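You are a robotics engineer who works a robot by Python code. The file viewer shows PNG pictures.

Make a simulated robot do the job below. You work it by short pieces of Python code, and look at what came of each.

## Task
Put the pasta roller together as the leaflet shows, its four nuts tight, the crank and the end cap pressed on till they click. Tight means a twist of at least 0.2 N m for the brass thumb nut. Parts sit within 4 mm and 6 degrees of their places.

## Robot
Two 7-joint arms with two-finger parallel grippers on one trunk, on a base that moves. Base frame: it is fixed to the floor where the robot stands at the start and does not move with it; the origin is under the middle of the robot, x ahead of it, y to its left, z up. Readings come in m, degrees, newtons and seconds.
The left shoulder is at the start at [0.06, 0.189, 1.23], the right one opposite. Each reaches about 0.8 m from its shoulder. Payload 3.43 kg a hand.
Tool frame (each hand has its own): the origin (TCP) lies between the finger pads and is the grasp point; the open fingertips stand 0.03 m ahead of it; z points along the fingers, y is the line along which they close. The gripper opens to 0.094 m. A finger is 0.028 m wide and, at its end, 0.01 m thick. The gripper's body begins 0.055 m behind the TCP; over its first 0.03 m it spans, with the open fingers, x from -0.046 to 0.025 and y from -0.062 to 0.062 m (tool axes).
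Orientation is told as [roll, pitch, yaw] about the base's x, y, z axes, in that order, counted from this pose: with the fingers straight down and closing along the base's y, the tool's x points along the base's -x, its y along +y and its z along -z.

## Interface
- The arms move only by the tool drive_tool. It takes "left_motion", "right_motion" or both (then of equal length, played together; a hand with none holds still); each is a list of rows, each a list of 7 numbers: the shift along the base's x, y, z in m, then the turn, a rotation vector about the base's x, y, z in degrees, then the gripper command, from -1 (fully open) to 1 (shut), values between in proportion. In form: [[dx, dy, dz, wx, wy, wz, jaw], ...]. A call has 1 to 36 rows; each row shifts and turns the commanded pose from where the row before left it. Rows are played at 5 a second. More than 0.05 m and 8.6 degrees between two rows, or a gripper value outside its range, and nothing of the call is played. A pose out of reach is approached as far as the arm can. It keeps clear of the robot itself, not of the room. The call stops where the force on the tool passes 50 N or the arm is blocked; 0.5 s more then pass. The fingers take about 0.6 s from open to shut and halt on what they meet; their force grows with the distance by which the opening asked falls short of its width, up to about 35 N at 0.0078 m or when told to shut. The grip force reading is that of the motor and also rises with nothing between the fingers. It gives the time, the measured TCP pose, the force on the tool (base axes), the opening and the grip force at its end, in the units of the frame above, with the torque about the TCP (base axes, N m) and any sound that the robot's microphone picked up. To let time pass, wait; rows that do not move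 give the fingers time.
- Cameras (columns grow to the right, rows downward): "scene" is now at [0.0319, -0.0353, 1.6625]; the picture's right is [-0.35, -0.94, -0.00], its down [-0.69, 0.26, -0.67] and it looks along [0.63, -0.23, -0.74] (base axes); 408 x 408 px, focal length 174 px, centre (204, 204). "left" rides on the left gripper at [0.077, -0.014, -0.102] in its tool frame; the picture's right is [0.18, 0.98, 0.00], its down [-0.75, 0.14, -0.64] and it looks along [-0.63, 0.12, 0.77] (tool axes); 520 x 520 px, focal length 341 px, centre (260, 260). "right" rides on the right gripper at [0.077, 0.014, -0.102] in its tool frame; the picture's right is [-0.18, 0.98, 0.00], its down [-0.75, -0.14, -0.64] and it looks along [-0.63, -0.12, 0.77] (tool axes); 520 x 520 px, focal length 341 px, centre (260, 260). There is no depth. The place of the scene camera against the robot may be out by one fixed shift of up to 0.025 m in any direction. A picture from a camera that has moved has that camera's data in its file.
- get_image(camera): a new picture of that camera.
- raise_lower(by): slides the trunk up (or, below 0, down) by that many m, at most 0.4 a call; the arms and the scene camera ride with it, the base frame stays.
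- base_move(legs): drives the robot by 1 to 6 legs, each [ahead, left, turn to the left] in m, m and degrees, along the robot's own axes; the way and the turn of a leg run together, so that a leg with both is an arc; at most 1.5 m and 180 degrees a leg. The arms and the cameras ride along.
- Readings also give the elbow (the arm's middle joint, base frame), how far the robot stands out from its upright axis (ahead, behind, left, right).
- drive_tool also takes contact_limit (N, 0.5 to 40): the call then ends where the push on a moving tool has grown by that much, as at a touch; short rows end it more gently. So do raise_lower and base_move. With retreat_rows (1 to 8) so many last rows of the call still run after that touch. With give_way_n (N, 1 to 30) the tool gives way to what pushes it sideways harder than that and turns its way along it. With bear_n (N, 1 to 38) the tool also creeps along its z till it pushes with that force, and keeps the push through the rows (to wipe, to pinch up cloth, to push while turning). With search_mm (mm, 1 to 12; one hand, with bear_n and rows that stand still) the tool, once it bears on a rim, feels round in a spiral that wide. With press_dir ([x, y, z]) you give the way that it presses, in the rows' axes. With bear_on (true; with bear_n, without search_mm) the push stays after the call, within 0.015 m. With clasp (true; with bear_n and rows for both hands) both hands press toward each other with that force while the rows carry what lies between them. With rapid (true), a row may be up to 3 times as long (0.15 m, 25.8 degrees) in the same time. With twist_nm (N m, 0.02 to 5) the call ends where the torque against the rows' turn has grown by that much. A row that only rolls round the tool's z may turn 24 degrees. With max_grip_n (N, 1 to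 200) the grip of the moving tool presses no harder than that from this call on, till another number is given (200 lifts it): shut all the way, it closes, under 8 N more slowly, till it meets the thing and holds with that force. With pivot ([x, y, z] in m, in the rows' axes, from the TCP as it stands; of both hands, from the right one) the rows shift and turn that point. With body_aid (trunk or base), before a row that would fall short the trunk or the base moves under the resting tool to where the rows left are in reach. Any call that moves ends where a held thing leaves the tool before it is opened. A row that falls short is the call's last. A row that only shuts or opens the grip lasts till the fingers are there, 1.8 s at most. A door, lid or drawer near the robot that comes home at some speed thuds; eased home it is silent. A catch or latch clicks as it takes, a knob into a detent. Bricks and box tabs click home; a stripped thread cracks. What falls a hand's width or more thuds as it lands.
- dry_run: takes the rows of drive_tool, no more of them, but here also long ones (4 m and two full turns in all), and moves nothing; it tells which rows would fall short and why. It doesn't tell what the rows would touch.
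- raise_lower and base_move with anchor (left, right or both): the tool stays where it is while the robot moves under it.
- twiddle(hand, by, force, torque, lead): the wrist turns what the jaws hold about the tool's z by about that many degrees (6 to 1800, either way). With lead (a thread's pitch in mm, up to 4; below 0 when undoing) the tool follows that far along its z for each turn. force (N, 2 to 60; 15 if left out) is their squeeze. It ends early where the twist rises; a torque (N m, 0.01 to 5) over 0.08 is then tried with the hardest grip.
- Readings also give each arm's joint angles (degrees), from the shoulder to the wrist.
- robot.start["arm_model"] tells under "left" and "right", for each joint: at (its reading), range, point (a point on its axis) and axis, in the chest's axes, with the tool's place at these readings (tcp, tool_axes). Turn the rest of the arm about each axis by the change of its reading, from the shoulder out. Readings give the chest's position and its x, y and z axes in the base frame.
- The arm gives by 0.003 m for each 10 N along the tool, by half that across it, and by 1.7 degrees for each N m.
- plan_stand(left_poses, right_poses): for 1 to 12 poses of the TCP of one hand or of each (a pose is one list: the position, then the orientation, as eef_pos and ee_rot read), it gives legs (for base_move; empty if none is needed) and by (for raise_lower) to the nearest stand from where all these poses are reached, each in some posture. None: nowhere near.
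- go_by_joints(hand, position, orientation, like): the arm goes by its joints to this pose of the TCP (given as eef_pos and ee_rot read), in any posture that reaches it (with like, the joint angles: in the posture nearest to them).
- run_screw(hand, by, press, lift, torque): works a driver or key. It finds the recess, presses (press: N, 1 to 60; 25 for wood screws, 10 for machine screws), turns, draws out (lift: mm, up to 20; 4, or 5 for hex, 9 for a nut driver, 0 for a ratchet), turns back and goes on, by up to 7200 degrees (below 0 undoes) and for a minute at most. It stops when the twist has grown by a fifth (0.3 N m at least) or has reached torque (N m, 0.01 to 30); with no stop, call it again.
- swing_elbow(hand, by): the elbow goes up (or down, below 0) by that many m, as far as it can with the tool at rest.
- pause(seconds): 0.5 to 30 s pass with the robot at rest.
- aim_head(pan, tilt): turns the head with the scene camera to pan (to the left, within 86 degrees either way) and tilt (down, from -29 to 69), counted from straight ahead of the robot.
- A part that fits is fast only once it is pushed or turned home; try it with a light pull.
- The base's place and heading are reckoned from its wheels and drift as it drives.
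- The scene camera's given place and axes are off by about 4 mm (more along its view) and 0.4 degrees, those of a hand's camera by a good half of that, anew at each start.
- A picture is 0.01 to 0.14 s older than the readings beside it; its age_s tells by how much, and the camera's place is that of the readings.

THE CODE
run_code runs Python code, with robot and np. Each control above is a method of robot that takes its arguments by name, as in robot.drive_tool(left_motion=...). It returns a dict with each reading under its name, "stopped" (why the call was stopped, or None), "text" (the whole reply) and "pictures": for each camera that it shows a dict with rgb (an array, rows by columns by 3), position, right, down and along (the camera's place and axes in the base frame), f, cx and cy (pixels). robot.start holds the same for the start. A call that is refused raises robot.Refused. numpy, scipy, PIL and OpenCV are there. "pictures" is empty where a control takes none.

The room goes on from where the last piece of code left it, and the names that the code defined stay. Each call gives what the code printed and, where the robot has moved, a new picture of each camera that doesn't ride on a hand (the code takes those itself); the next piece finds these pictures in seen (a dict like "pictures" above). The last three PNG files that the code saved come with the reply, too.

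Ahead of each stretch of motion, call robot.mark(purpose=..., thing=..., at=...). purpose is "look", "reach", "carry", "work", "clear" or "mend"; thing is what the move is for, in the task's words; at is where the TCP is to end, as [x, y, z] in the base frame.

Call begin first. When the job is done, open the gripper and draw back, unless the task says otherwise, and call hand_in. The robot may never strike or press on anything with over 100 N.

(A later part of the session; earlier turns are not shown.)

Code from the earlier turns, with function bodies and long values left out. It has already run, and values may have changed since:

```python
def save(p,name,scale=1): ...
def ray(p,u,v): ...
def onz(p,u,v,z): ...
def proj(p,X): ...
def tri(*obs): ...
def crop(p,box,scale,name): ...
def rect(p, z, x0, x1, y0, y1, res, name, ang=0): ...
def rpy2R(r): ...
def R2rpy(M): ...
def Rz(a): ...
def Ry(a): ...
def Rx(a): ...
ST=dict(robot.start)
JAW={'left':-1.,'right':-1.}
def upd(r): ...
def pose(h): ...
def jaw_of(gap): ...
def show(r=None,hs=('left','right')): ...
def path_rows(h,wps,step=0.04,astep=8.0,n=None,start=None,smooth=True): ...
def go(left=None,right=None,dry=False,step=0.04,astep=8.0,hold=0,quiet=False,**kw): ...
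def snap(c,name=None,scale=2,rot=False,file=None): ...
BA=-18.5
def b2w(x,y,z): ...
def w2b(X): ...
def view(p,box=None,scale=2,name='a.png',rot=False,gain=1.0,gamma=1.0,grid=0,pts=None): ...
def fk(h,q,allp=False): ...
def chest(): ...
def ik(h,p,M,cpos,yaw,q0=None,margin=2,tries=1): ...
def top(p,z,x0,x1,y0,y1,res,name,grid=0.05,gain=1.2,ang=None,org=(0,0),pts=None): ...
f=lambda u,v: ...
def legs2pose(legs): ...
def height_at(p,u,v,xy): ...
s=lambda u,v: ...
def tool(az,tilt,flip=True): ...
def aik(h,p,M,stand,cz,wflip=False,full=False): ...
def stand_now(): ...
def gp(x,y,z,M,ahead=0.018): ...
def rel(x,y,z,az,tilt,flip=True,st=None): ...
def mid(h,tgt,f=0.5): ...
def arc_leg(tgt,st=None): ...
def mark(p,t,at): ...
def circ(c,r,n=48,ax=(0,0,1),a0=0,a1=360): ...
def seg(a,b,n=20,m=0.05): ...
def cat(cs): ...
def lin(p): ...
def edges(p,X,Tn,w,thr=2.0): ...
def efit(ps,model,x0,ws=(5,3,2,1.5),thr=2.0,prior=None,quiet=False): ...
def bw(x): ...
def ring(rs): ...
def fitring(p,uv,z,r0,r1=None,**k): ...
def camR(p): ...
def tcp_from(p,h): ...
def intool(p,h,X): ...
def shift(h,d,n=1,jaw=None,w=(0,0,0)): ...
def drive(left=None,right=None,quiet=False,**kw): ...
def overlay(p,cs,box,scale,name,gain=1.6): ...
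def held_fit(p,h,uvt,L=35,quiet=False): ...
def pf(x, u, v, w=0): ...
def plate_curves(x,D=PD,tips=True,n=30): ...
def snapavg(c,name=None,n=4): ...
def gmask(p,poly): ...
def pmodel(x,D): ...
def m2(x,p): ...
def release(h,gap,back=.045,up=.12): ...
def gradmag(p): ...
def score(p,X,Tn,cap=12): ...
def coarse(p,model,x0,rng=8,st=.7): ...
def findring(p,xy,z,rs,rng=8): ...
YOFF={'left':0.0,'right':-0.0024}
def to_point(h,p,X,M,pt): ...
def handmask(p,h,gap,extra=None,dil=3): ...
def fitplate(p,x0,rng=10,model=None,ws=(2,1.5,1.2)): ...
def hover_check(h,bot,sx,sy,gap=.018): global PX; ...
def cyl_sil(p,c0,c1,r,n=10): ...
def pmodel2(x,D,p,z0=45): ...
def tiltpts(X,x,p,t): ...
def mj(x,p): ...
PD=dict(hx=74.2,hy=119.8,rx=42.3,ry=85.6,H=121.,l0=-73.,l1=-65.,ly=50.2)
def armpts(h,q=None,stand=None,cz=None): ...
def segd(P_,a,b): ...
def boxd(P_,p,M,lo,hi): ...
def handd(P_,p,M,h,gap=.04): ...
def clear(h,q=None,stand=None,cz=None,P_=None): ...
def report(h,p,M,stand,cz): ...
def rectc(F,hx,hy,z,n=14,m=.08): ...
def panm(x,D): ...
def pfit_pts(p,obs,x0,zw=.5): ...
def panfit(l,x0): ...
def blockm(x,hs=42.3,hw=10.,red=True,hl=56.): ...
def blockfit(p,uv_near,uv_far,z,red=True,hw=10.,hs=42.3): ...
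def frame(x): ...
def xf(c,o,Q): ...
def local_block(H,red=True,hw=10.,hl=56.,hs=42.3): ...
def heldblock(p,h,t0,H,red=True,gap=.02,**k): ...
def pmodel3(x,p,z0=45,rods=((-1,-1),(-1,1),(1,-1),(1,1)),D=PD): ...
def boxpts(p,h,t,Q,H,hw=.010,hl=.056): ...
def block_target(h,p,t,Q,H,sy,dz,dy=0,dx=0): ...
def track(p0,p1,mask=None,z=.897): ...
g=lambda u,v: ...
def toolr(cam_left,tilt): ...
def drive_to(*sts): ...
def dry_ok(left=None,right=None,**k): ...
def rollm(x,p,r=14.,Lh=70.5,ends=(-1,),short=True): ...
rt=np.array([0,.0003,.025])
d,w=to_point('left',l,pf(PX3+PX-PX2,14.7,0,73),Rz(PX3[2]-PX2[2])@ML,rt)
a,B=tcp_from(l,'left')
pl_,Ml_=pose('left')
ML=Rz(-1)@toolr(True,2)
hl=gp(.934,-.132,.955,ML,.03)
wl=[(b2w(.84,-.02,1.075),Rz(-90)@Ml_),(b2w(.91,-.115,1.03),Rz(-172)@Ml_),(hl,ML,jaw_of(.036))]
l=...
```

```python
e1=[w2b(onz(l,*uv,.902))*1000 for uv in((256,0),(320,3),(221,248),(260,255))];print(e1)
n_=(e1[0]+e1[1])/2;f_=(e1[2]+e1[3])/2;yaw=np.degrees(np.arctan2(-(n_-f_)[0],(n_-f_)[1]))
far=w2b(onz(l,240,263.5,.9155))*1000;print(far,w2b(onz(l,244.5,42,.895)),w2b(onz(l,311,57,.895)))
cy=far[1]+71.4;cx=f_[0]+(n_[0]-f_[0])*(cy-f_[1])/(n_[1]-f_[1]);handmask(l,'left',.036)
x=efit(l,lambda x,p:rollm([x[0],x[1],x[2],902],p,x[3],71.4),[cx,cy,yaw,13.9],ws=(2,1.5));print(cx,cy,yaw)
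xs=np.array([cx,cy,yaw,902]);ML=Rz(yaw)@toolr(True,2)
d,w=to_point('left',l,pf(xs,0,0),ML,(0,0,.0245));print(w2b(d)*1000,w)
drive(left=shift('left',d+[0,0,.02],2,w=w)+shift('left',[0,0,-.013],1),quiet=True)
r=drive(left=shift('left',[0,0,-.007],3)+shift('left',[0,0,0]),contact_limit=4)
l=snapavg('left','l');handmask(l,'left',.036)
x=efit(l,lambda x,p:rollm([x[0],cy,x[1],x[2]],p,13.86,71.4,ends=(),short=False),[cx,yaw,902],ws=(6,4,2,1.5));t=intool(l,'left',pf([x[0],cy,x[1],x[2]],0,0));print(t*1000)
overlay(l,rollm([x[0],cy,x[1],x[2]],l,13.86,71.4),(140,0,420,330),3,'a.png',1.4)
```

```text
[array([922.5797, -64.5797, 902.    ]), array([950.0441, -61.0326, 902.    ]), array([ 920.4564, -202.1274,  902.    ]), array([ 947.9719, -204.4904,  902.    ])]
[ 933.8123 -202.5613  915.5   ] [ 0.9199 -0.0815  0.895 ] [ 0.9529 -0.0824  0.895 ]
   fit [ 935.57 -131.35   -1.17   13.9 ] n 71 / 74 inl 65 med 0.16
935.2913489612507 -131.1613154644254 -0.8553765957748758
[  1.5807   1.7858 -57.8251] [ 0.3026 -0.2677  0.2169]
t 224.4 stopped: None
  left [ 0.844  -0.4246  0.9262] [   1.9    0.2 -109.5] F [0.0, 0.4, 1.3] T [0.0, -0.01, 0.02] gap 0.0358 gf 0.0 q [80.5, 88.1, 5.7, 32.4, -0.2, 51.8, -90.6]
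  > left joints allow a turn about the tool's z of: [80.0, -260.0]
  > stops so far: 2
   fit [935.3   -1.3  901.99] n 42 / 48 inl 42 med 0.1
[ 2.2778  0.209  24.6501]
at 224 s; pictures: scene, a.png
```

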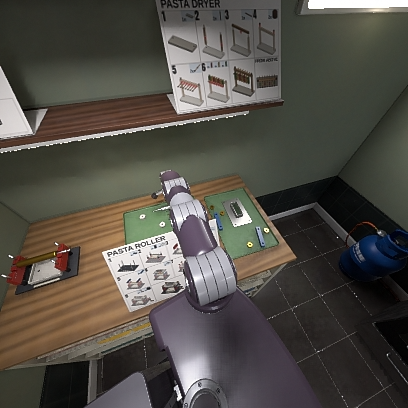

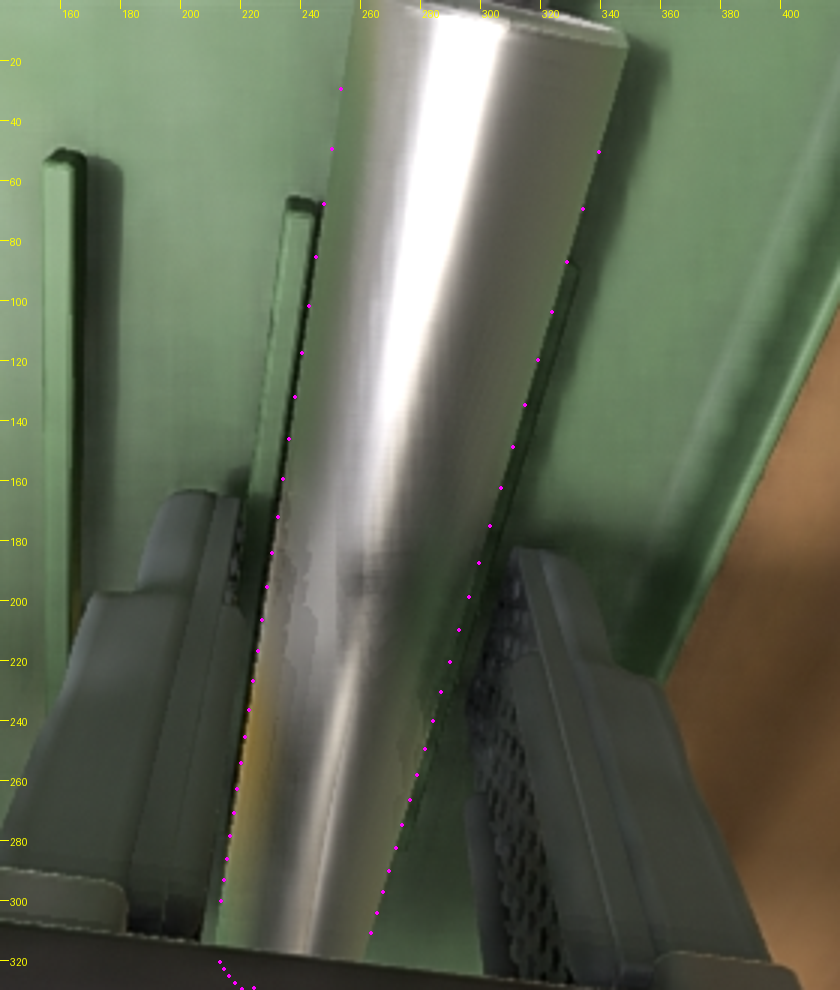

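```python
drive(left=shift('left',[0,0,0],1,1))
pl_,Ml_=pose('left');M55=toolr(False,55)
for st in((.17,.26,-80),(.17,.30,-80)): report('left',gp(.763,.49,.97,M55,.0246),M55,st,1.3);report('left',gp(.763,.45,1.05,M55,.0246),M55,st,1.3)
wl=[(pl_+b2w(-.002,0,.03),None),(b2w(.89,-.125,1.04),Rz(10)@Ml_),(b2w(.83,-.12,1.10),Rz(90)@Ml_),(b2w(.79,-.10,1.13),Rz(170)@Ml_),(b2w(.78,-.09,1.135),toolr(False,5))]
if .025<ST['left_finger_gap']<.03 and dry_ok(left=wl):
    mark('carry','steel roller',b2w(.743,.49,.985))
    go(left=wl)
    l=snapavg('left','l');view(l,(140,0,420,330),2,'a.png',False,1.4,grid=20)
    if ST['left_finger_gap']>.025: drive_to((.17,.28,-80));print(w2b(pose('left')[0]))
    l=snapavg('left','l');view(l,(100,100,420,340),3,'b.png',False,1.6,grid=20)
```

```text
t 225.0 stopped: None
  left [ 0.8444 -0.4246  0.9263] [   1.9    0.2 -109.2] F [1.0, 0.5, 1.5] T [0.01, -0.03, -0.04] gap 0.0272 gf 34.5 q [80.5, 88.6, 5.4, 32.0, -0.3, 52.2, -90.2]
  > left joints allow a turn about the tool's z of: [80.0, -260.0]
  > stops so far: 2
left unreachable (-1.8, array([131.,  25.,  97.,  34., 110.,  42., -61.]))
left slope 66 .. 88 clear 0.244 .. 0.244 best (3.1, array([126.,   2.,  91.,  64., 117.,  41., -65.])) {'fing': np.float64(0.289), 'body': np.float64(0.262), 'cam': np.float64(0.184)}
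left slope 73 .. 88 clear 0.256 .. 0.256 best (3.1, array([126.,  22.,  91.,  51., 123.,  45., -74.])) {'fing': np.float64(0.341), 'body': np.float64(0.306), 'cam': np.float64(0.232)}
left slope 71 .. 88 clear 0.245 .. 0.245 best (8.9, array([120.,   2.,  86.,  77., 130.,  44., -75.])) {'fing': np.float64(0.289), 'body': np.float64(0.262), 'cam': np.float64(0.184)}
26 rows; every row is in reach
t 230.7 stopped: None
  left [ 0.7093 -0.3301  1.1371] [-4.6  0.1 71.6] F [-0.4, -0.8, -3.6] T [0.01, 0.03, 0.01] gap 0.0272 gf 35.4 q [87.2, 18.9, 30.6, 91.9, 0.9, 33.8, 82.8]
  > left joints allow a turn about the tool's z of: [250.0, -90.0]
  > stops so far: 2
base None [  0.172    0.2894 -80.3   ]
[0.7739 0.3045 1.1374]
at 233 s; pictures: scene, a.png, b.png
```

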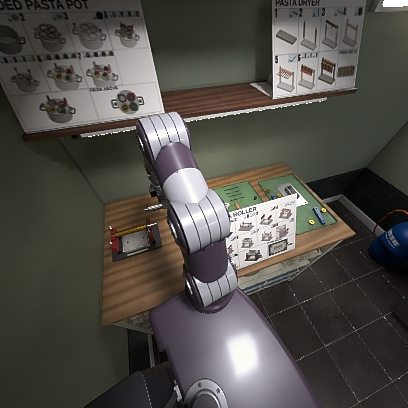

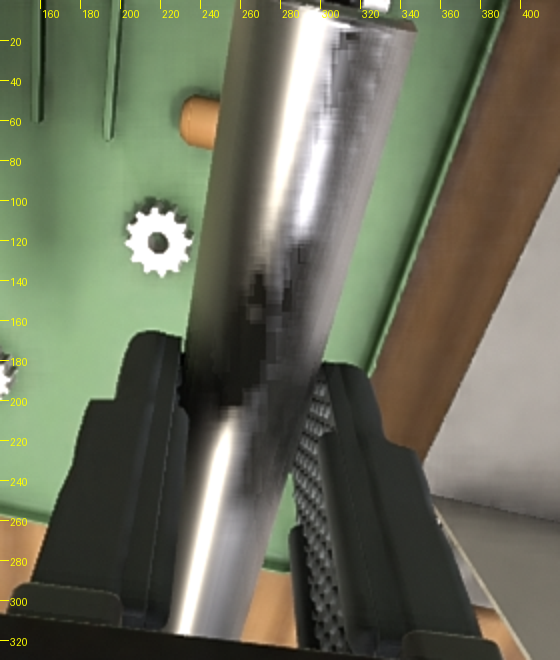

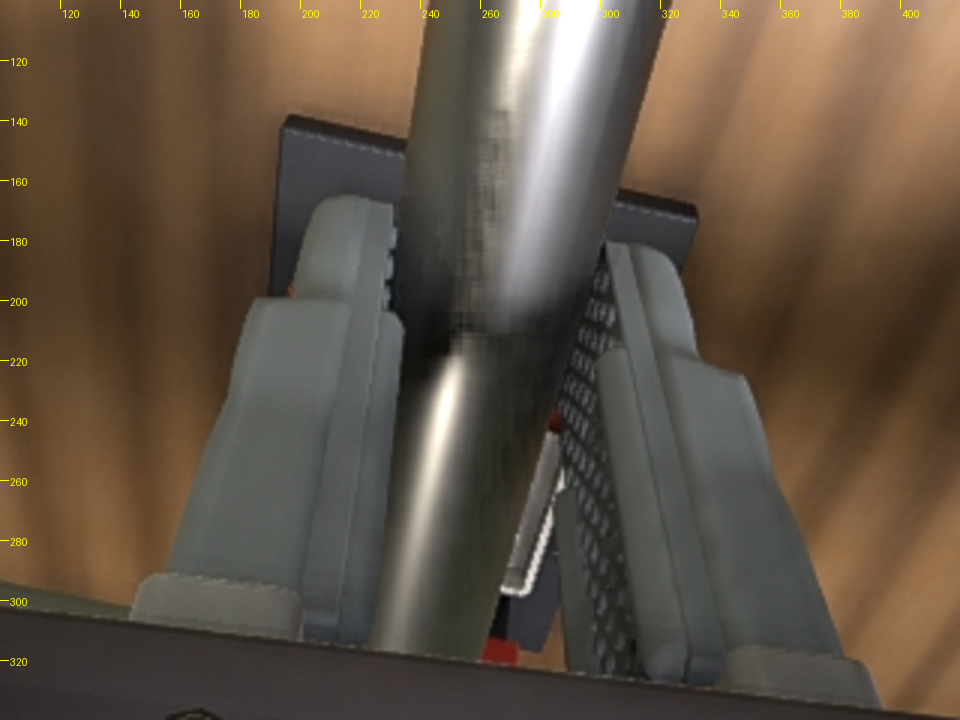

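```python
c1=w2b(onz(l,193.5,142,.897))*1000;c2=w2b(onz(l,332.3,174,.897))*1000;print(c1,c2)
PX=np.array([(c1[0]+c2[0])/2,(c1[1]+c2[1])/2+119.8,-.3,897])
M1=toolr(False,42);p1=b2w(.725,.41,1.10)
for st in(stand_now(),(.12,.29,-70),(.12,.3,-35),(.12,.3,0)): print(aik('left',p1,M1,st,1.3))
report('left',gp(.763,.49,.97,M55,.0246),M55,(.12,.3,0),1.3)
if dry_ok(left=[(p1,M1)]):
    go(left=[(p1,M1)],quiet=True)
    a_=(.118,.29,-70);b_=(.12,.30,0)
    r=upd(robot.base_move(legs=[arc_leg(a_),arc_leg(b_,a_)],anchor='left'));show(r);print(stand_now(),w2b(pose('left')[0]),w2b(pose('right')[0]))
    l=snapavg('left','l');overlay(l,pmodel3(PX,l,84),(0,0,520,340),2.5,'a.png',1.6)
```

```text
[851.8185 372.473  897.    ] [703.2688 375.0228 897.    ]
(14.9, array([114.,  -2.,  64., 100., 130.,  29., -70.]))
(21.0, array([ 92.,   3.,  62.,  95., 142.,  24., -72.]))
(-0.9, array([  33.,  -15.,   95.,   63., -165.,    5., -104.]))
(37.2, array([ -11.,   25.,   51.,   69., -127.,    9., -135.]))
left unreachable (-15.1, array([  0.,  45., 100., -13., 179.,   8., -89.]))
5 rows; every row is in reach
t 240.7 stopped: None
  left [0.8153 0.1521 1.0996] [-42.1  -0.2  70.9] F [0.3, -0.2, -4.5] T [0.04, 0.05, 0.02] gap 0.0272 gf 35.0 q [50.8, -18.6, 95.2, 70.6, 160.3, 9.8, -74.5]
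  right [ 0.2166 -0.1745  1.2417] [ -0.1 -20.  -64.8] F [-0.1, 0.3, 0.1] T [-0.03, -0.02, 0.01] gap 0.036 gf 0.1 q [-4.5, -6.2, 15.8, 128.9, -4.7, 21.4, 8.6]
  > stops so far: 2
  > cut short: leg 2
(np.float64(0.12349930622371973), np.float64(0.2955603853060486), -46.400000000000006) [0.7249 0.4029 1.0996] [ 0.2608 -0.0968  1.2417]
at 241 s; pictures: scene, a.png
```

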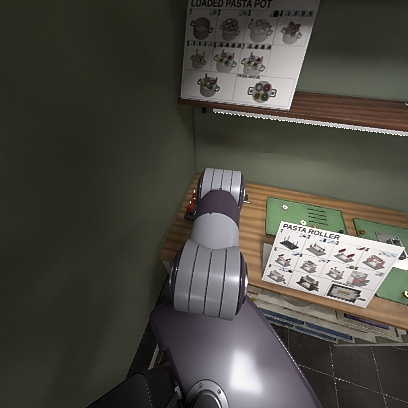

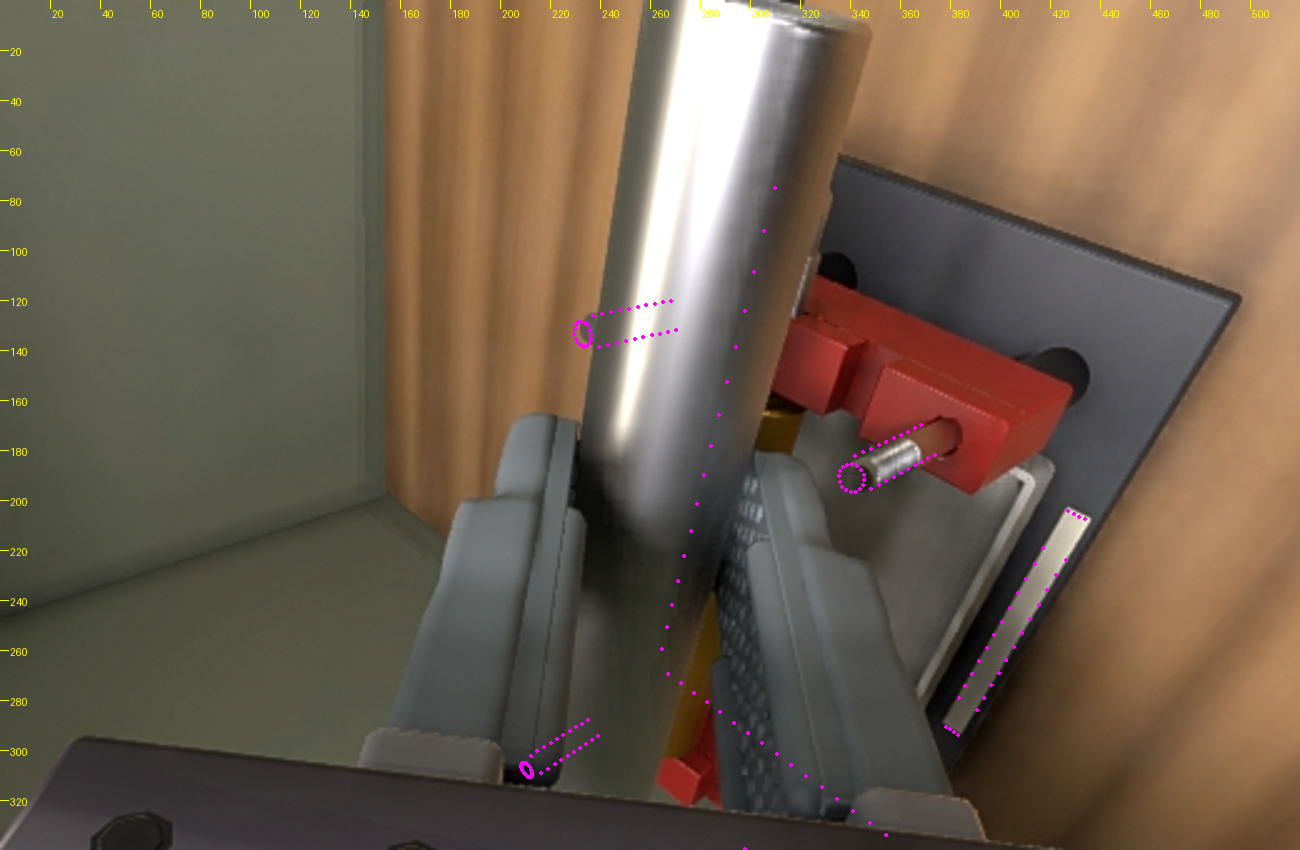

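```python
rt=np.array([.0023,.0002,.0246])
for t in(48,52,55):
    M=toolr(False,t);print(t);report('left',gp(.763,.49,.97,M,.0246),M,stand_now(),1.3);report('left',gp(.763,.46,1.04,M,.0246),M,stand_now(),1.3)
    print(aik('left',gp(.763,.49,.97,M,.0246),M,stand_now(),1.25))
M55=toolr(False,53)
dry_ok(left=[(gp(.76,.45,1.06,M55,.0246),M55),(gp(.763,.49,1.01,M55,.0246),M55),(gp(.763,.49,.965,M55,.0246),M55)])
```

```text
48
left slope 70 .. 96 clear 0.285 .. 0.286 best (11.5, array([ 67.,  21.,  84.,  59., 152.,  33., -80.])) {'fing': np.float64(0.339), 'body': np.float64(0.305), 'cam': np.float64(0.233)}
left slope 64 .. 82 clear 0.256 .. 0.256 best (8.6, array([ 61.,   3.,  85.,  71., 155.,  27., -78.])) {'fing': np.float64(0.299), 'body': np.float64(0.272), 'cam': np.float64(0.196)}
(14.1, array([ 67.,  11.,  80.,  70., 150.,  31., -77.]))
52
left slope 72 .. 92 clear 0.286 .. 0.286 best (9.8, array([ 67.,  24.,  83.,  60., 154.,  40., -83.])) {'fing': np.float64(0.34), 'body': np.float64(0.305), 'cam': np.float64(0.232)}
left slope 67 .. 83 clear 0.256 .. 0.256 best (6.5, array([ 62.,   3.,  87.,  70., 158.,  33., -80.])) {'fing': np.float64(0.3), 'body': np.float64(0.272), 'cam': np.float64(0.194)}
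(12.1, array([ 67.,  12.,  82.,  69., 152.,  36., -80.]))
55
left slope 74 .. 88 clear 0.285 .. 0.285 best (9.4, array([ 68.,  24.,  85.,  58., 155.,  44., -84.])) {'fing': np.float64(0.341), 'body': np.float64(0.306), 'cam': np.float64(0.232)}
left slope 70 .. 84 clear 0.255 .. 0.256 best (5.2, array([ 62.,   4.,  88.,  70., 159.,  38., -82.])) {'fing': np.float64(0.3), 'body': np.float64(0.272), 'cam': np.float64(0.194)}
(10.9, array([ 68.,  13.,  83.,  69., 153.,  41., -82.]))
6 rows; every row is in reach
at 241 s; pictures: scene
```

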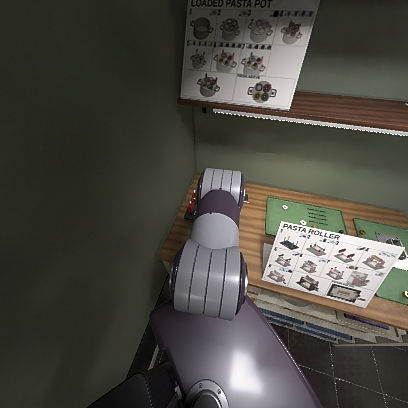

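```python
M55=Rz(-.3)@toolr(False,53)
d,w=to_point('left',l,pf(PX,-15,-35,128),M55,rt);tgt=pose('left')[0]+d
go(left=[(tgt+[0,0,.035],M55),(tgt,M55)],hold=2)
l=snapavg('left','l');overlay(l,pmodel3(PX,l,84),(140,0,520,330),3.3,'a.png',1.5)
```

```text
t 242.2 stopped: None
  left [0.8497 0.2014 1.0394] [-53.    0.3  71.5] F [-0.6, -0.2, -3.2] T [0.09, 0.08, 0.01] gap 0.0272 gf 34.7 q [62.4, 8.9, 86.4, 68.2, 158.2, 37.5, -82.1]
  > left joints allow a turn about the tool's z of: [90.0, -260.0]
  > stops so far: 2
at 242 s; pictures: scene, a.png
```

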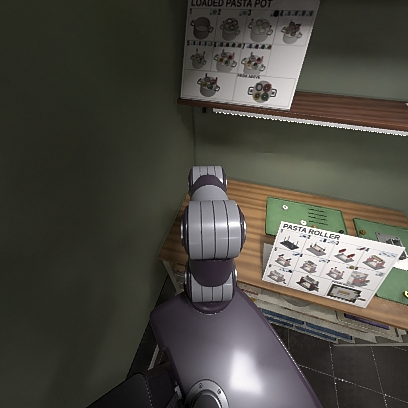

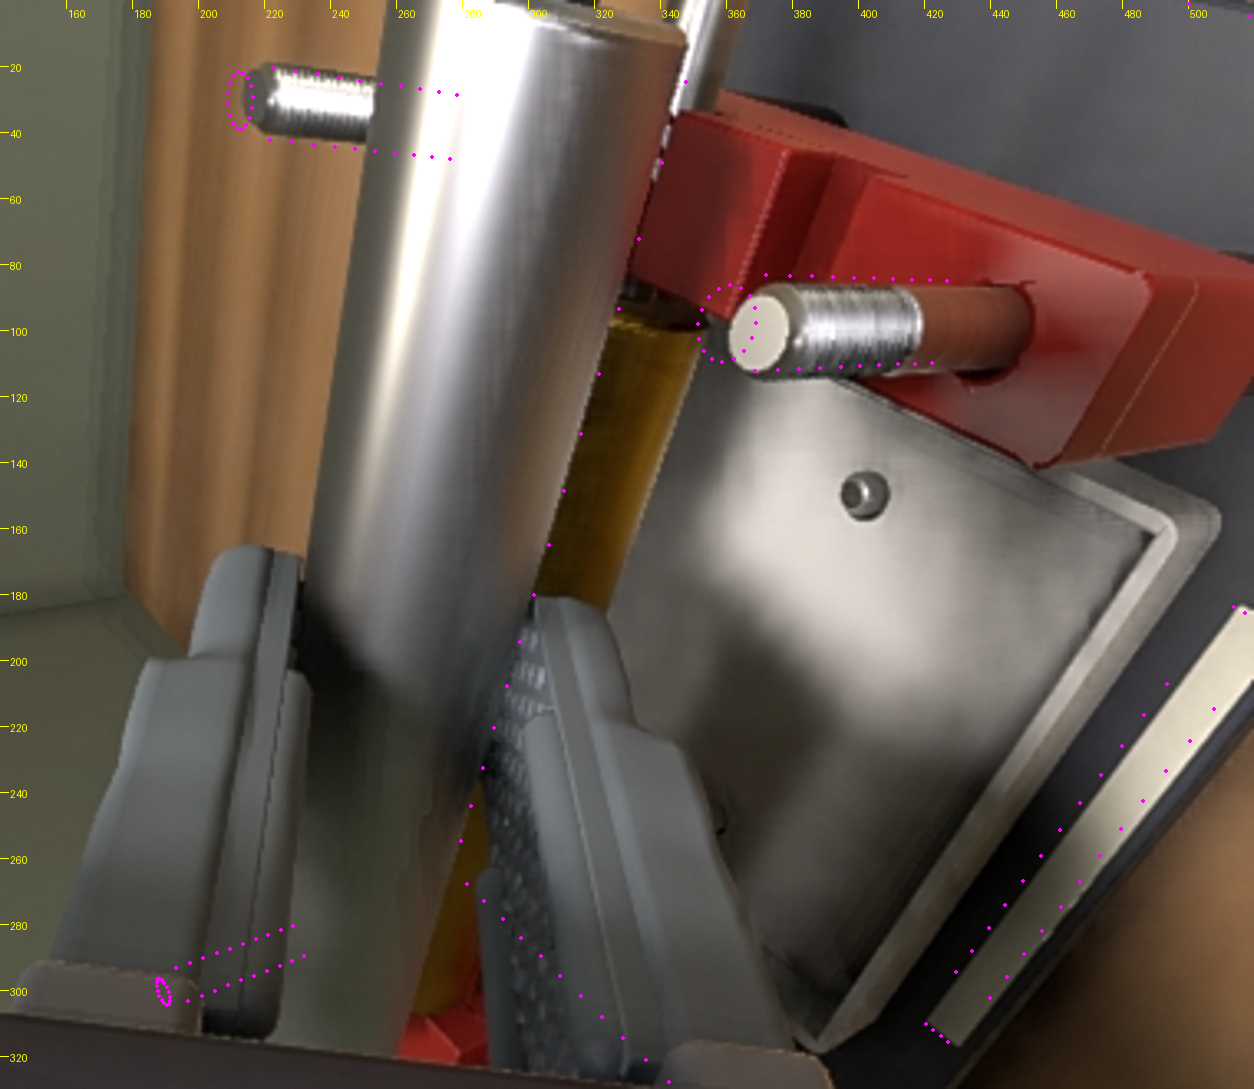

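```python
PX=pfit_pts(l,[((42.3,-85.6,PD['H']),(217.3,28.8)),((-42.3,-85.6,PD['H']),(369.7,100.5)),((-65,-50.2,.3),(515.8,182.5)),((-65,50.2,.3),(422,309.7)),((-73,50.2,.3),(430,317)),((0,-40,8.5),(398,149.5))],PX,.01)
a,B=tcp_from(l,'left');ca=w2b(a+B@rt)*1000;handmask(l,'left',.0272,dil=1)
xr_=efit(l,lambda x,p:rollm([x[0],ca[1],x[1],x[2]],p,13.86,68,ends=(),short=False),[ca[0],0,ca[2]],ws=(3,2,1.5));t=intool(l,'left',bw([xr_[0],ca[1],xr_[2]]));print(ca,t*1000)
print('near face',intool(l,'left',onz(l,346.5,13,ca[2]/1000-.011))*1000)
d,w=to_point('left',l,pf(PX,-15.3,0,92),Rz(PX[2])@toolr(False,53),rt);print(w2b(d)*1000,w)
overlay(l,cat([pmodel3(PX,l,84),rollm([xr_[0],ca[1],xr_[1],xr_[2]],l,13.86,68,ends=(),short=False)]),(190,0,520,330),3,'a.png',1.5)
```

```text
pts fit [776.2  492.79  -0.88 895.79] res [ 0.9 -0.  -1.  -1.   0.2  1.5 -0.9 -0.4  0.7  0.2  0.7  0.4 -0. ]
   fit [ 762.31    0.01 1023.93] n 25 / 48 inl 24 med 0.1
[ 761.7799  460.8734 1024.2103] [ 2.298   0.1071 25.1966]
near face [73.2129 13.4729 25.6445]
[ -0.8343  32.3639 -36.3969] [ 0.1977 -0.0103 -0.7667]
at 242 s; pictures: a.png
```

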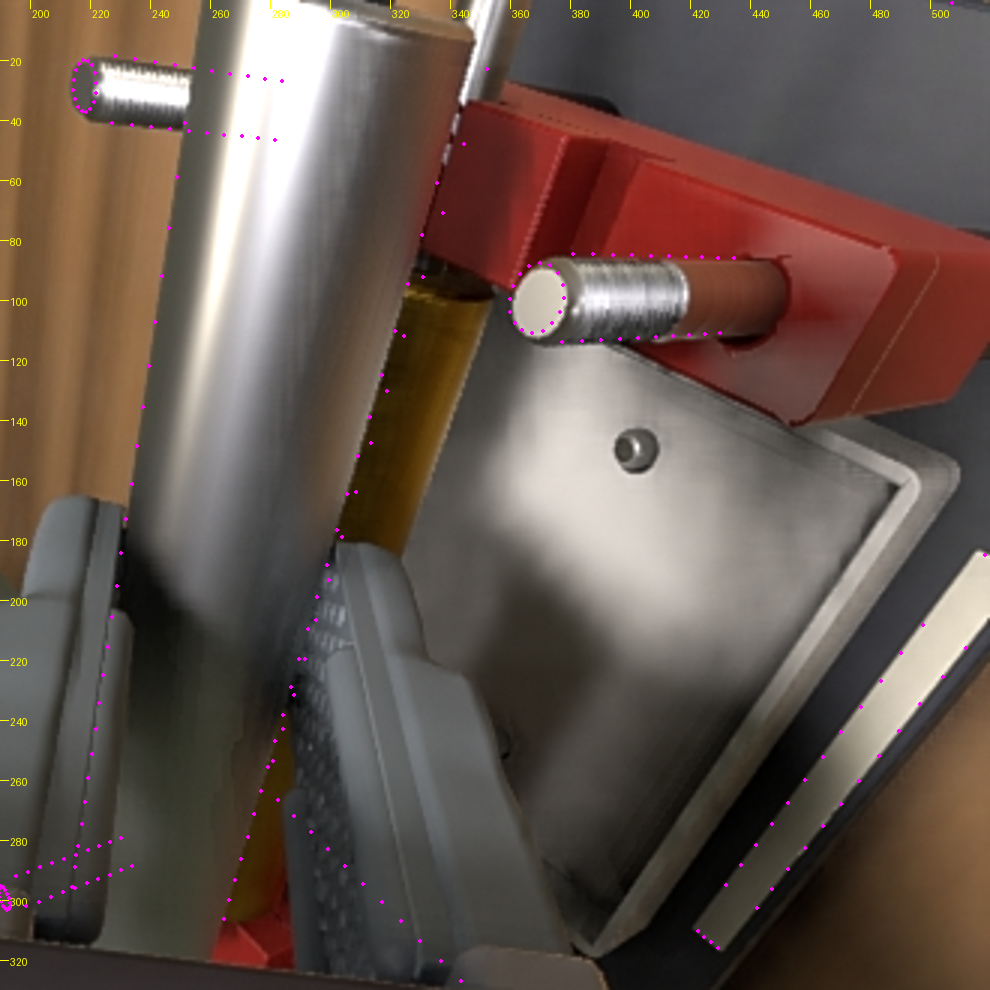

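```python
drive(left=shift('left',[d[0],d[1],d[2]*.5],2,w=w)+shift('left',[0,0,d[2]*.5],1),quiet=True)
r=drive(left=shift('left',[0,0,-.004])+shift('left',[0,0,-.022],8),contact_limit=6)
l=snapavg('left','l');a,B=tcp_from(l,'left');print('axis',w2b(a+B@rt),Rz(-BA)@np.array(r['left_wrist_torque']));view(l,(180,0,520,330),2.5,'a.png',False,1.5,grid=20)
```

```text
t 245.2 stopped: stopped in row 7 (left hand): the force on the tool changed by as much as was asked; the commanded pose now lies on the row's line, as far along as the tool got
  left [0.8573 0.2319 0.9878] [-52.8   0.2  70.5] F [0.0, -0.2, -3.8] T [0.0, 0.11, 0.06] gap 0.0272 gf 34.7 q [68.8, 23.5, 85.1, 58.2, 151.0, 41.1, -81.8]
  > left joints allow a turn about the tool's z of: [90.0, -260.0]
  > stops so far: 2
  > stopped in row 7 (left hand): the force on the tool changed by as much as was asked; the commanded pose now lies on the row's line, as far along as the tool got
axis [0.7592 0.4922 0.9731] [-0.0349  0.1043  0.06  ]
at 245 s; pictures: scene, a.png
```

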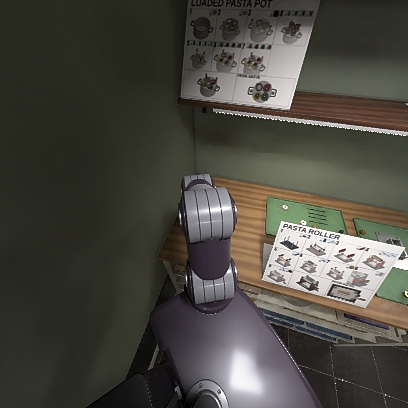

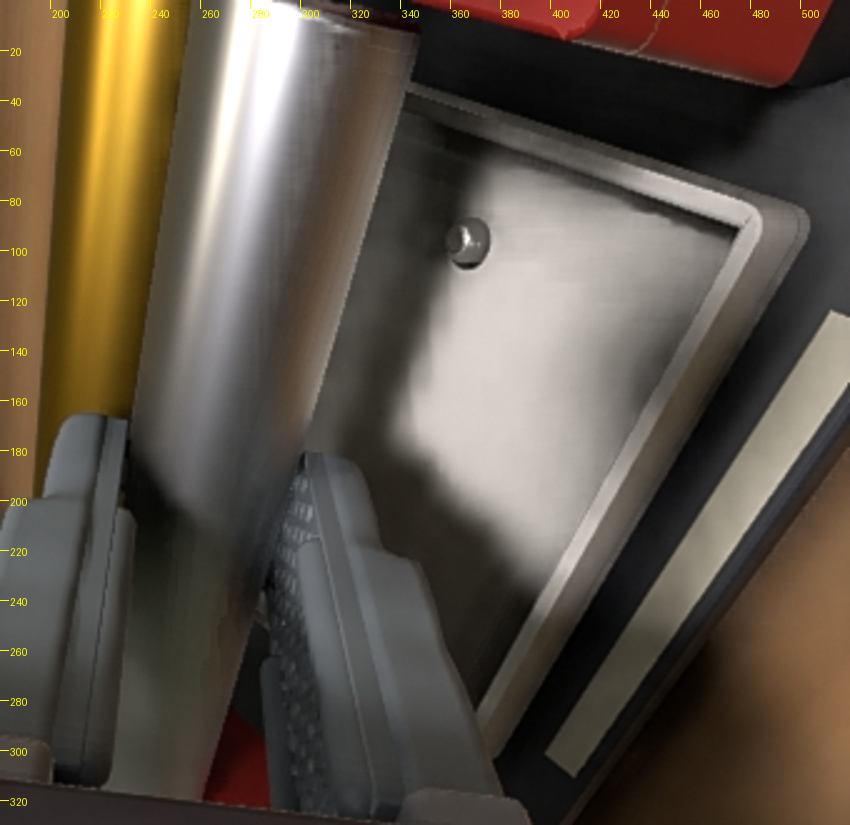

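```python
pl_,Ml_=pose('left');tl=rel(.42,.19,1.24,0,5,False)
p1=pl_-.04*Ml_[:,2];p2=b2w(.725,.475,1.09)
JAW['left']=jaw_of(.036)
wl=[(p1,None),(p2,toolr(False,25)),(b2w(.74,.45,1.12),Rz(-15)@toolr(False,8))]
if dry_ok(left=wl+[(b2w(.62,.3,1.22),tool(30,5,False)),tl]):
    mark('clear','steel roller',tl[0])
    drive(left=shift('left',[0,0,0],2,jaw_of(.036)),quiet=True)
    go(left=wl)
    l=snapavg('left','l');view(l,(60,0,480,330),3,'a.png',False,1.6,grid=20)
```

```text
24 rows; left hand would fall short: row 6 (row 6: the arm can't take that pose from this posture; short by 0.005 m and 3.0 degrees; another posture of the arm reaches the last pose; with body_aid the robot looks for a place from which the rows are in reach)
at 245 s; pictures: scene
```

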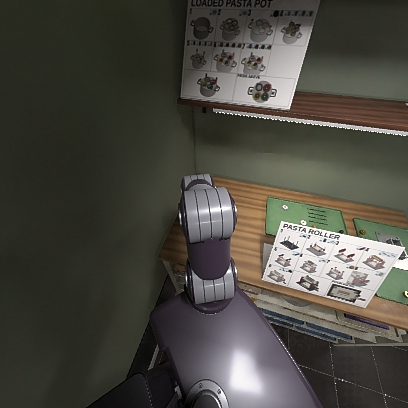

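```python
wl=[(p1,None),(b2w(.735,.50,1.08),toolr(False,25)),(b2w(.745,.48,1.12),Rz(-15)@toolr(False,8))]
rest=[(b2w(.62,.3,1.22),tool(30,5,False)),tl]
if dry_ok(left=wl+rest,astep=6):
    mark('clear','steel roller',tl[0])
    drive(left=shift('left',[0,0,0],2,jaw_of(.036)),quiet=True)
    go(left=wl,astep=6)
    l=snapavg('left','l');view(l,(60,0,480,330),3,'a.png',False,1.6,grid=20)
```

```text
31 rows; every row is in reach
t 249.2 stopped: None
  left [0.8605 0.2189 1.1192] [-8.1  0.  56.4] F [0.2, -0.1, 0.0] T [0.0, 0.01, -0.06] gap 0.0361 gf 0.1 q [60.7, 49.6, -14.9, 108.2, 7.9, 30.2, 53.9]
  > left joints allow a turn about the tool's z of: [220.0, -120.0]
  > stops so far: 2
at 249 s; pictures: scene, a.png
```

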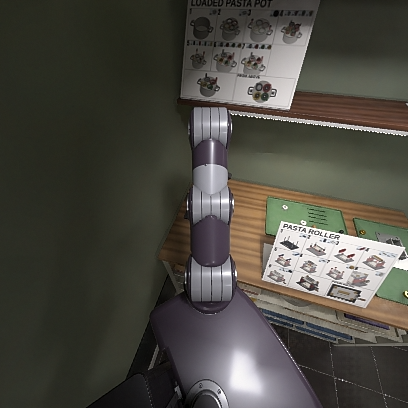

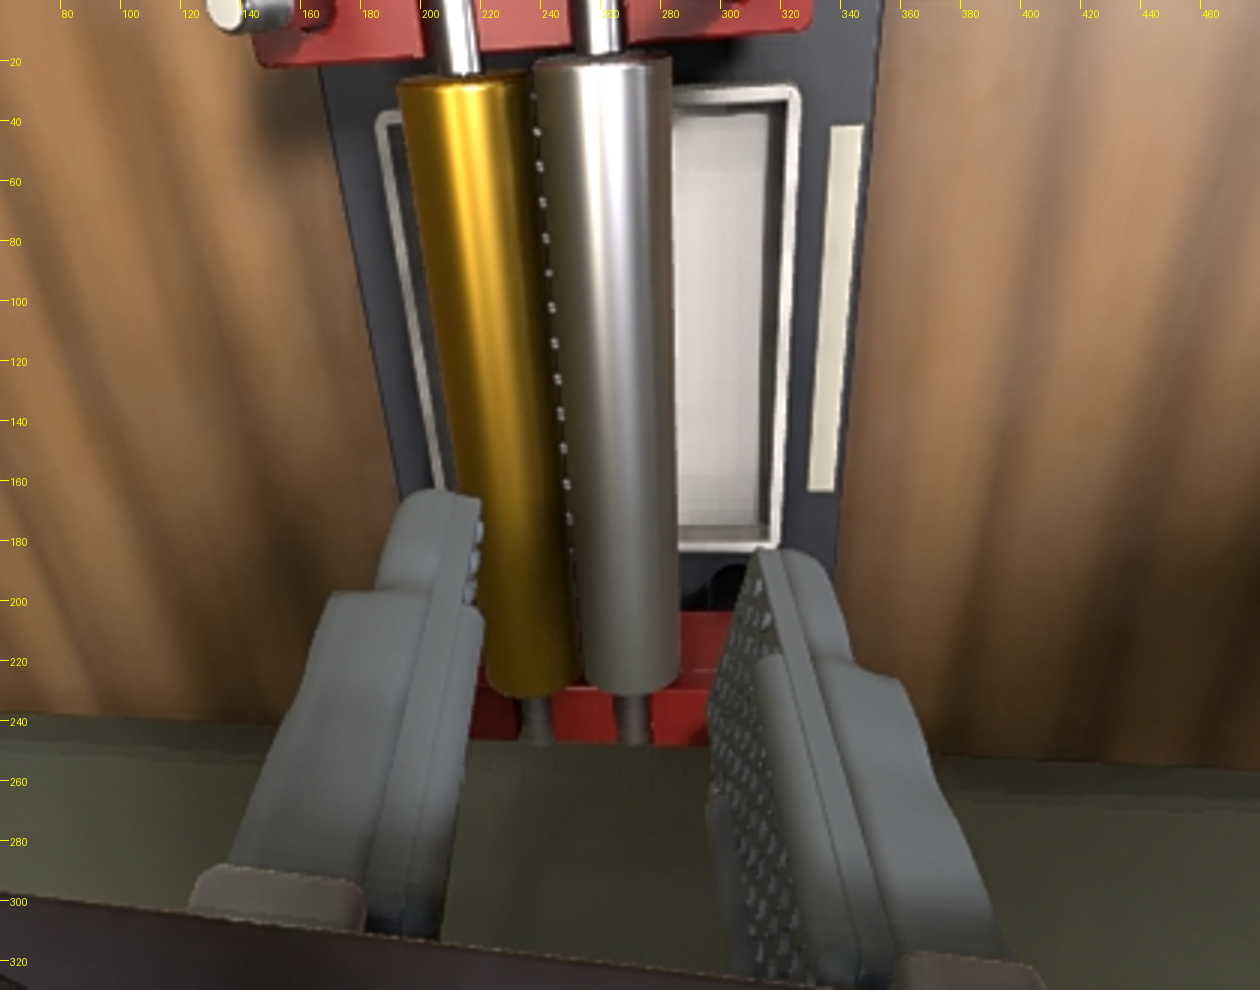

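```python
go(left=rest,quiet=True)
mark('reach','blue caps',b2w(.755,-.345,.93))
drive_to((.165,-.5,0))
upd(robot.aim_head(pan=0,tilt=52))
ML=tool(-4.5,5,False);MR=tool(-16,20,False)
hl=gp(.752,-.345,.945,ML,.03);hr=gp(.59,-.517,.945,MR,.03)
report('left',hl-[0,0,.045],ML,stand_now(),1.3);report('right',hr-[0,0,.05],MR,stand_now(),1.3)
wl=[(b2w(.70,-.345,1.16),ML),(hl,ML,jaw_of(.032))];wr=[(hr+b2w(0,-.03,.13),MR),(hr,MR,jaw_of(.036))]
ok=dry_ok(left=wl+[(hl-[0,0,.045],ML)],right=wr+[(hr-[0,0,.05],MR)]);print(w2b(pose('left')[0]),w2b(pose('right')[0]))
```

```text
base None [ 0.1597 -0.5148  0.5   ]
left slope 33 .. 51 clear 0.051 .. 0.069 best (21.0, array([-3., 78.,  3., 60.,  0., 34., -3.])) {'fing': np.float64(0.137), 'body': np.float64(0.122), 'cam': np.float64(0.096)}
right slope 60 .. 86 clear 0.194 .. 0.194 best (37.9, array([-35.,  40.,  57.,  68., -82.,  16., 131.])) {'fing': np.float64(0.209), 'body': np.float64(0.174), 'cam': np.float64(0.185)}
11 rows; every row is in reach
[ 0.5783 -0.315   1.2433] [ 0.5426 -0.6791  1.2414]
at 260 s; pictures: scene
```

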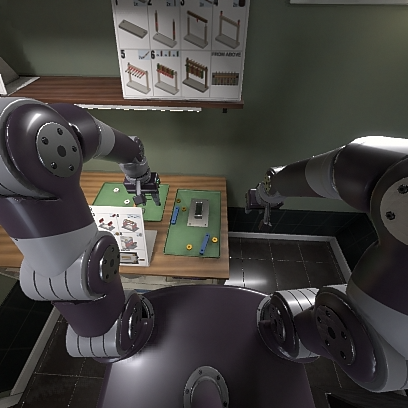

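```python
go(left=wl,right=wr,hold=2)
l=snapavg('left','l');r_=snapavg('right','r');view(l,(140,0,420,280),3.5,'a.png',False,1.5,grid=20);view(r_,(110,0,390,280),3.5,'b.png',False,1.2,grid=20)
```

```text
t 262.8 stopped: None
  left [ 0.6033 -0.5649  0.9759] [  0.2  -4.9 -22.9] F [-0.8, -0.4, -0.8] T [0.0, 0.02, 0.0] gap 0.0325 gf 0.1 q [-2.8, 75.7, -6.9, 72.1, -0.2, 34.1, -2.0]
  right [ 0.3888 -0.6692  0.974 ] [  0.1 -20.  -34.4] F [0.0, -0.5, 0.7] T [0.03, 0.04, -0.02] gap 0.036 gf 0.0 q [-35.2, 24.9, 67.9, 65.7, -61.8, 17.8, 110.7]
  > left joints allow a turn about the tool's z of: [170.0, -170.0]
  > right joints allow a turn about the tool's z of: [80.0, -330.0]
  > stops so far: 2
at 263 s; pictures: scene, a.png, b.png
```

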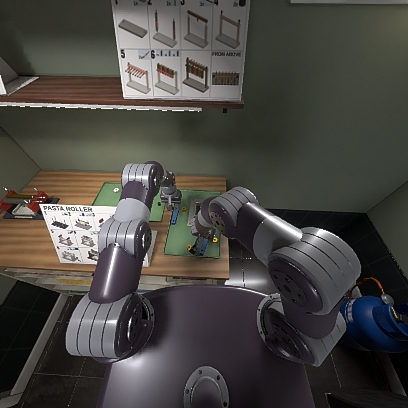

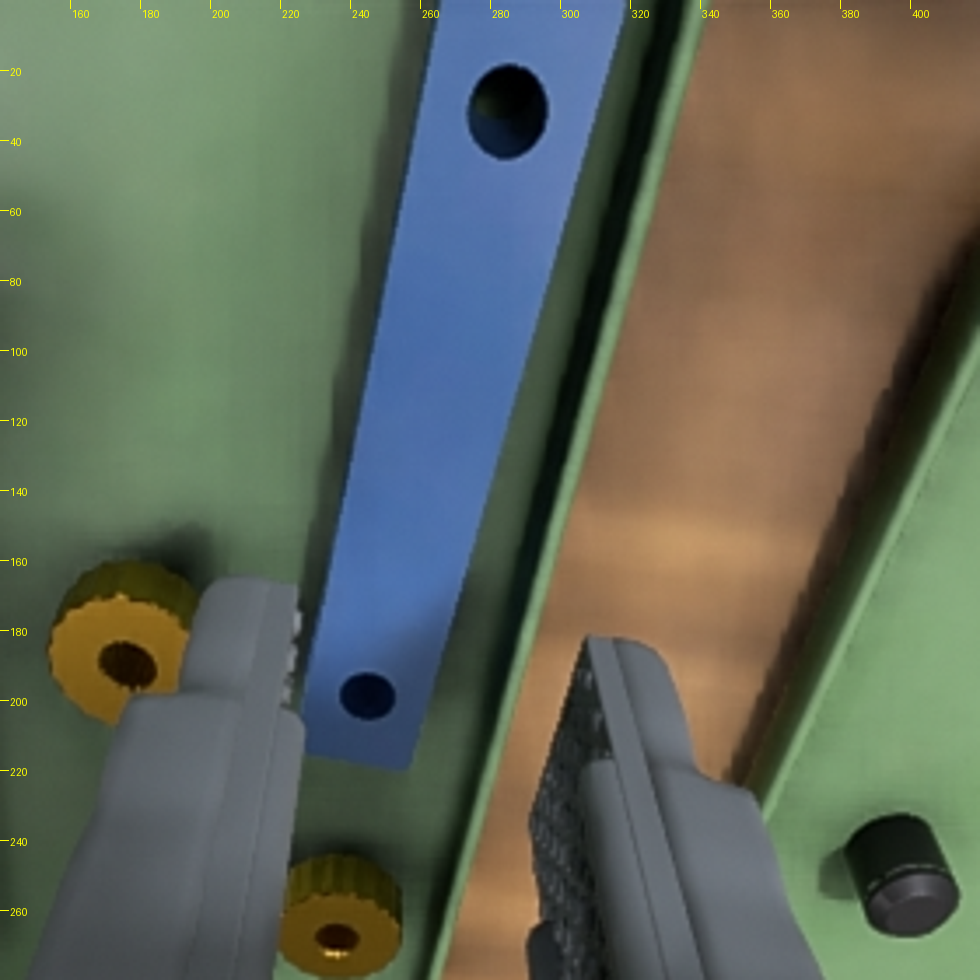

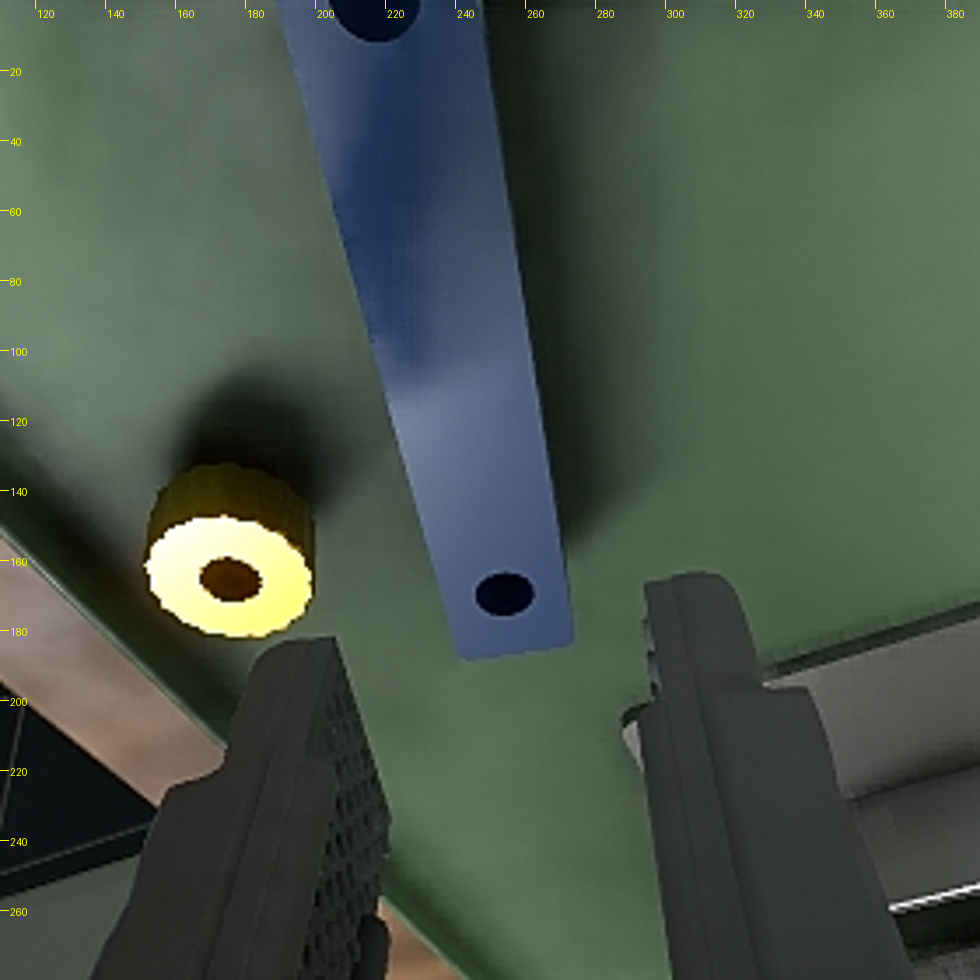

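```python
handmask(l,'left',.032);handmask(r_,'right',.036)
xl=blockfit(l,(285,31.7),(245,199),.906,False);xr=blockfit(r_,(216.5,-3),(254,169.7),.906,False)
def loc(x,X): return Rz(-x[2])@(w2b(X)*1000-np.array([x[0],x[1],x[3]]))
print('nutL',loc(xl,onz(l,176.5,189.7,.903)),'nutR',loc(xr,onz(r_,175.8,165.5,.903)))
print('rim',[loc(xl,onz(l,*uv,.898)) for uv in((339,2),(304,140),(266,270))])
print(height_at(r_,174.5,147.5,onz(r_,174,132,.887)))
overlay(l,blockm(xl,red=False),(200,0,340,230),3,'a.png',1.4);overlay(r_,blockm(xr,red=False),(160,0,300,230),3,'b.png',1.4)
```

```text
holes [ 737.99 -342.89   -6.72  905.49]
   fit [ 737.77 -342.89   -6.68  906.48] n 94 / 106 inl 68 med 0.26
   holes [ 570.12 -510.55  -17.93  900.92]
   fit [ 569.6  -510.09  -18.    902.06] n 81 / 106 inl 75 med 0.17
nutL [ 47.1316 -39.6495  -3.4822] nutR [ 29.2817 -40.9619   0.9415]
rim [array([-55.5807,  19.3406,  -8.4822]), array([ 3.6949, 23.8269, -8.4822]), array([105.6336,  27.8743,  -8.4822])]
(np.float64(0.8988304827271247), np.float64(0.0009934071798189188))
at 263 s; pictures: a.png, b.png
```

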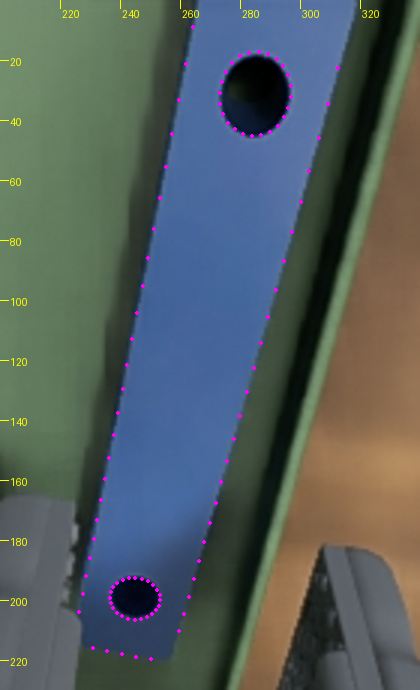

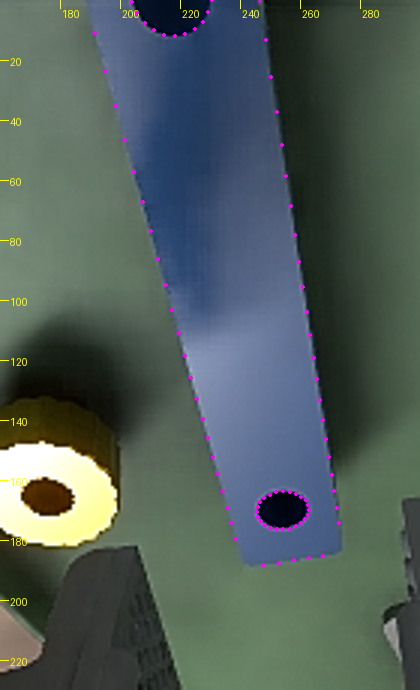

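```python
ML=tool(xl[2],4,False);MR=tool(xr[2],20,False)
dl,wl=to_point('left',l,pf(xl,0,0,-8.5),ML,(0,0,.03));dr,wr=to_point('right',r_,pf(xr,1,0,-11.5),MR,(0,YOFF['right'],.03));print(dl,dr,wl,wr)
mark('reach','blue caps',pose('left')[0]+dl)
drive(left=shift('left',dl+[0,0,.02],2,w=wl)+shift('left',[0,0,-.012],1),right=shift('right',dr+[0,0,.022],2,w=wr,jaw=jaw_of(.032))+shift('right',[0,0,-.014],1,jaw=jaw_of(.032)),quiet=True)
r=drive(left=shift('left',[0,0,-.008],3)+shift('left',[0,0,0]),right=shift('right',[0,0,-.008],3),contact_limit=4)
l=snapavg('left','l');r_=snapavg('right','r');handmask(l,'left',.032);handmask(r_,'right',.032)
xl=efit(l,lambda x,p:blockm(x,red=False),xl,ws=(8,5,3,2,1.5));xr=efit(r_,lambda x,p:blockm(x,red=False),xr,ws=(8,5,3,2,1.5))
tl_=intool(l,'left',pf(xl,0,0));tr_=intool(r_,'right',pf(xr,0,0));print(tl_*1000,tr_*1000)
overlay(l,blockm(xl,red=False),(170,40,370,320),3,'a.png',1.4);overlay(r_,blockm(xr,red=False),(150,40,350,320),3,'b.png',1.4)
```

```text
[-0.0151  0.0041 -0.0482] [-0.0169  0.0107 -0.0542] [ 0.2478  0.9997 -2.3186] [-0.1433  0.0415 -1.9852]
t 264.7 stopped: None
  left [ 0.5859 -0.5615  0.9266] [  0.   -4.  -25.2] F [0.3, 0.4, 0.5] T [-0.02, -0.02, -0.01] gap 0.0325 gf 0.0 q [-3.2, 80.2, -4.6, 70.6, 0.3, 29.8, -4.4]
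  right [ 0.3709 -0.6589  0.9186] [ -0.2 -19.9 -36.4] F [0.0, -0.2, -1.1] T [0.04, -0.03, -0.01] gap 0.0321 gf 0.1 q [-37.8, 31.8, 76.4, 52.9, -66.2, 18.2, 119.8]
  > left joints allow a turn about the tool's z of: [160.0, -170.0]
  > right joints allow a turn about the tool's z of: [70.0, -350.0]
  > stops so far: 2
   fit [ 738.57 -342.94   -6.86  907.12] n 93 / 106 inl 64 med 0.31
   fit [ 569.01 -511.51  -17.93  903.33] n 95 / 106 inl 81 med 0.17
[-2.6179  3.0414 20.5678] [-3.0456 -1.4222 18.1286]
at 265 s; pictures: scene, a.png, b.png
```

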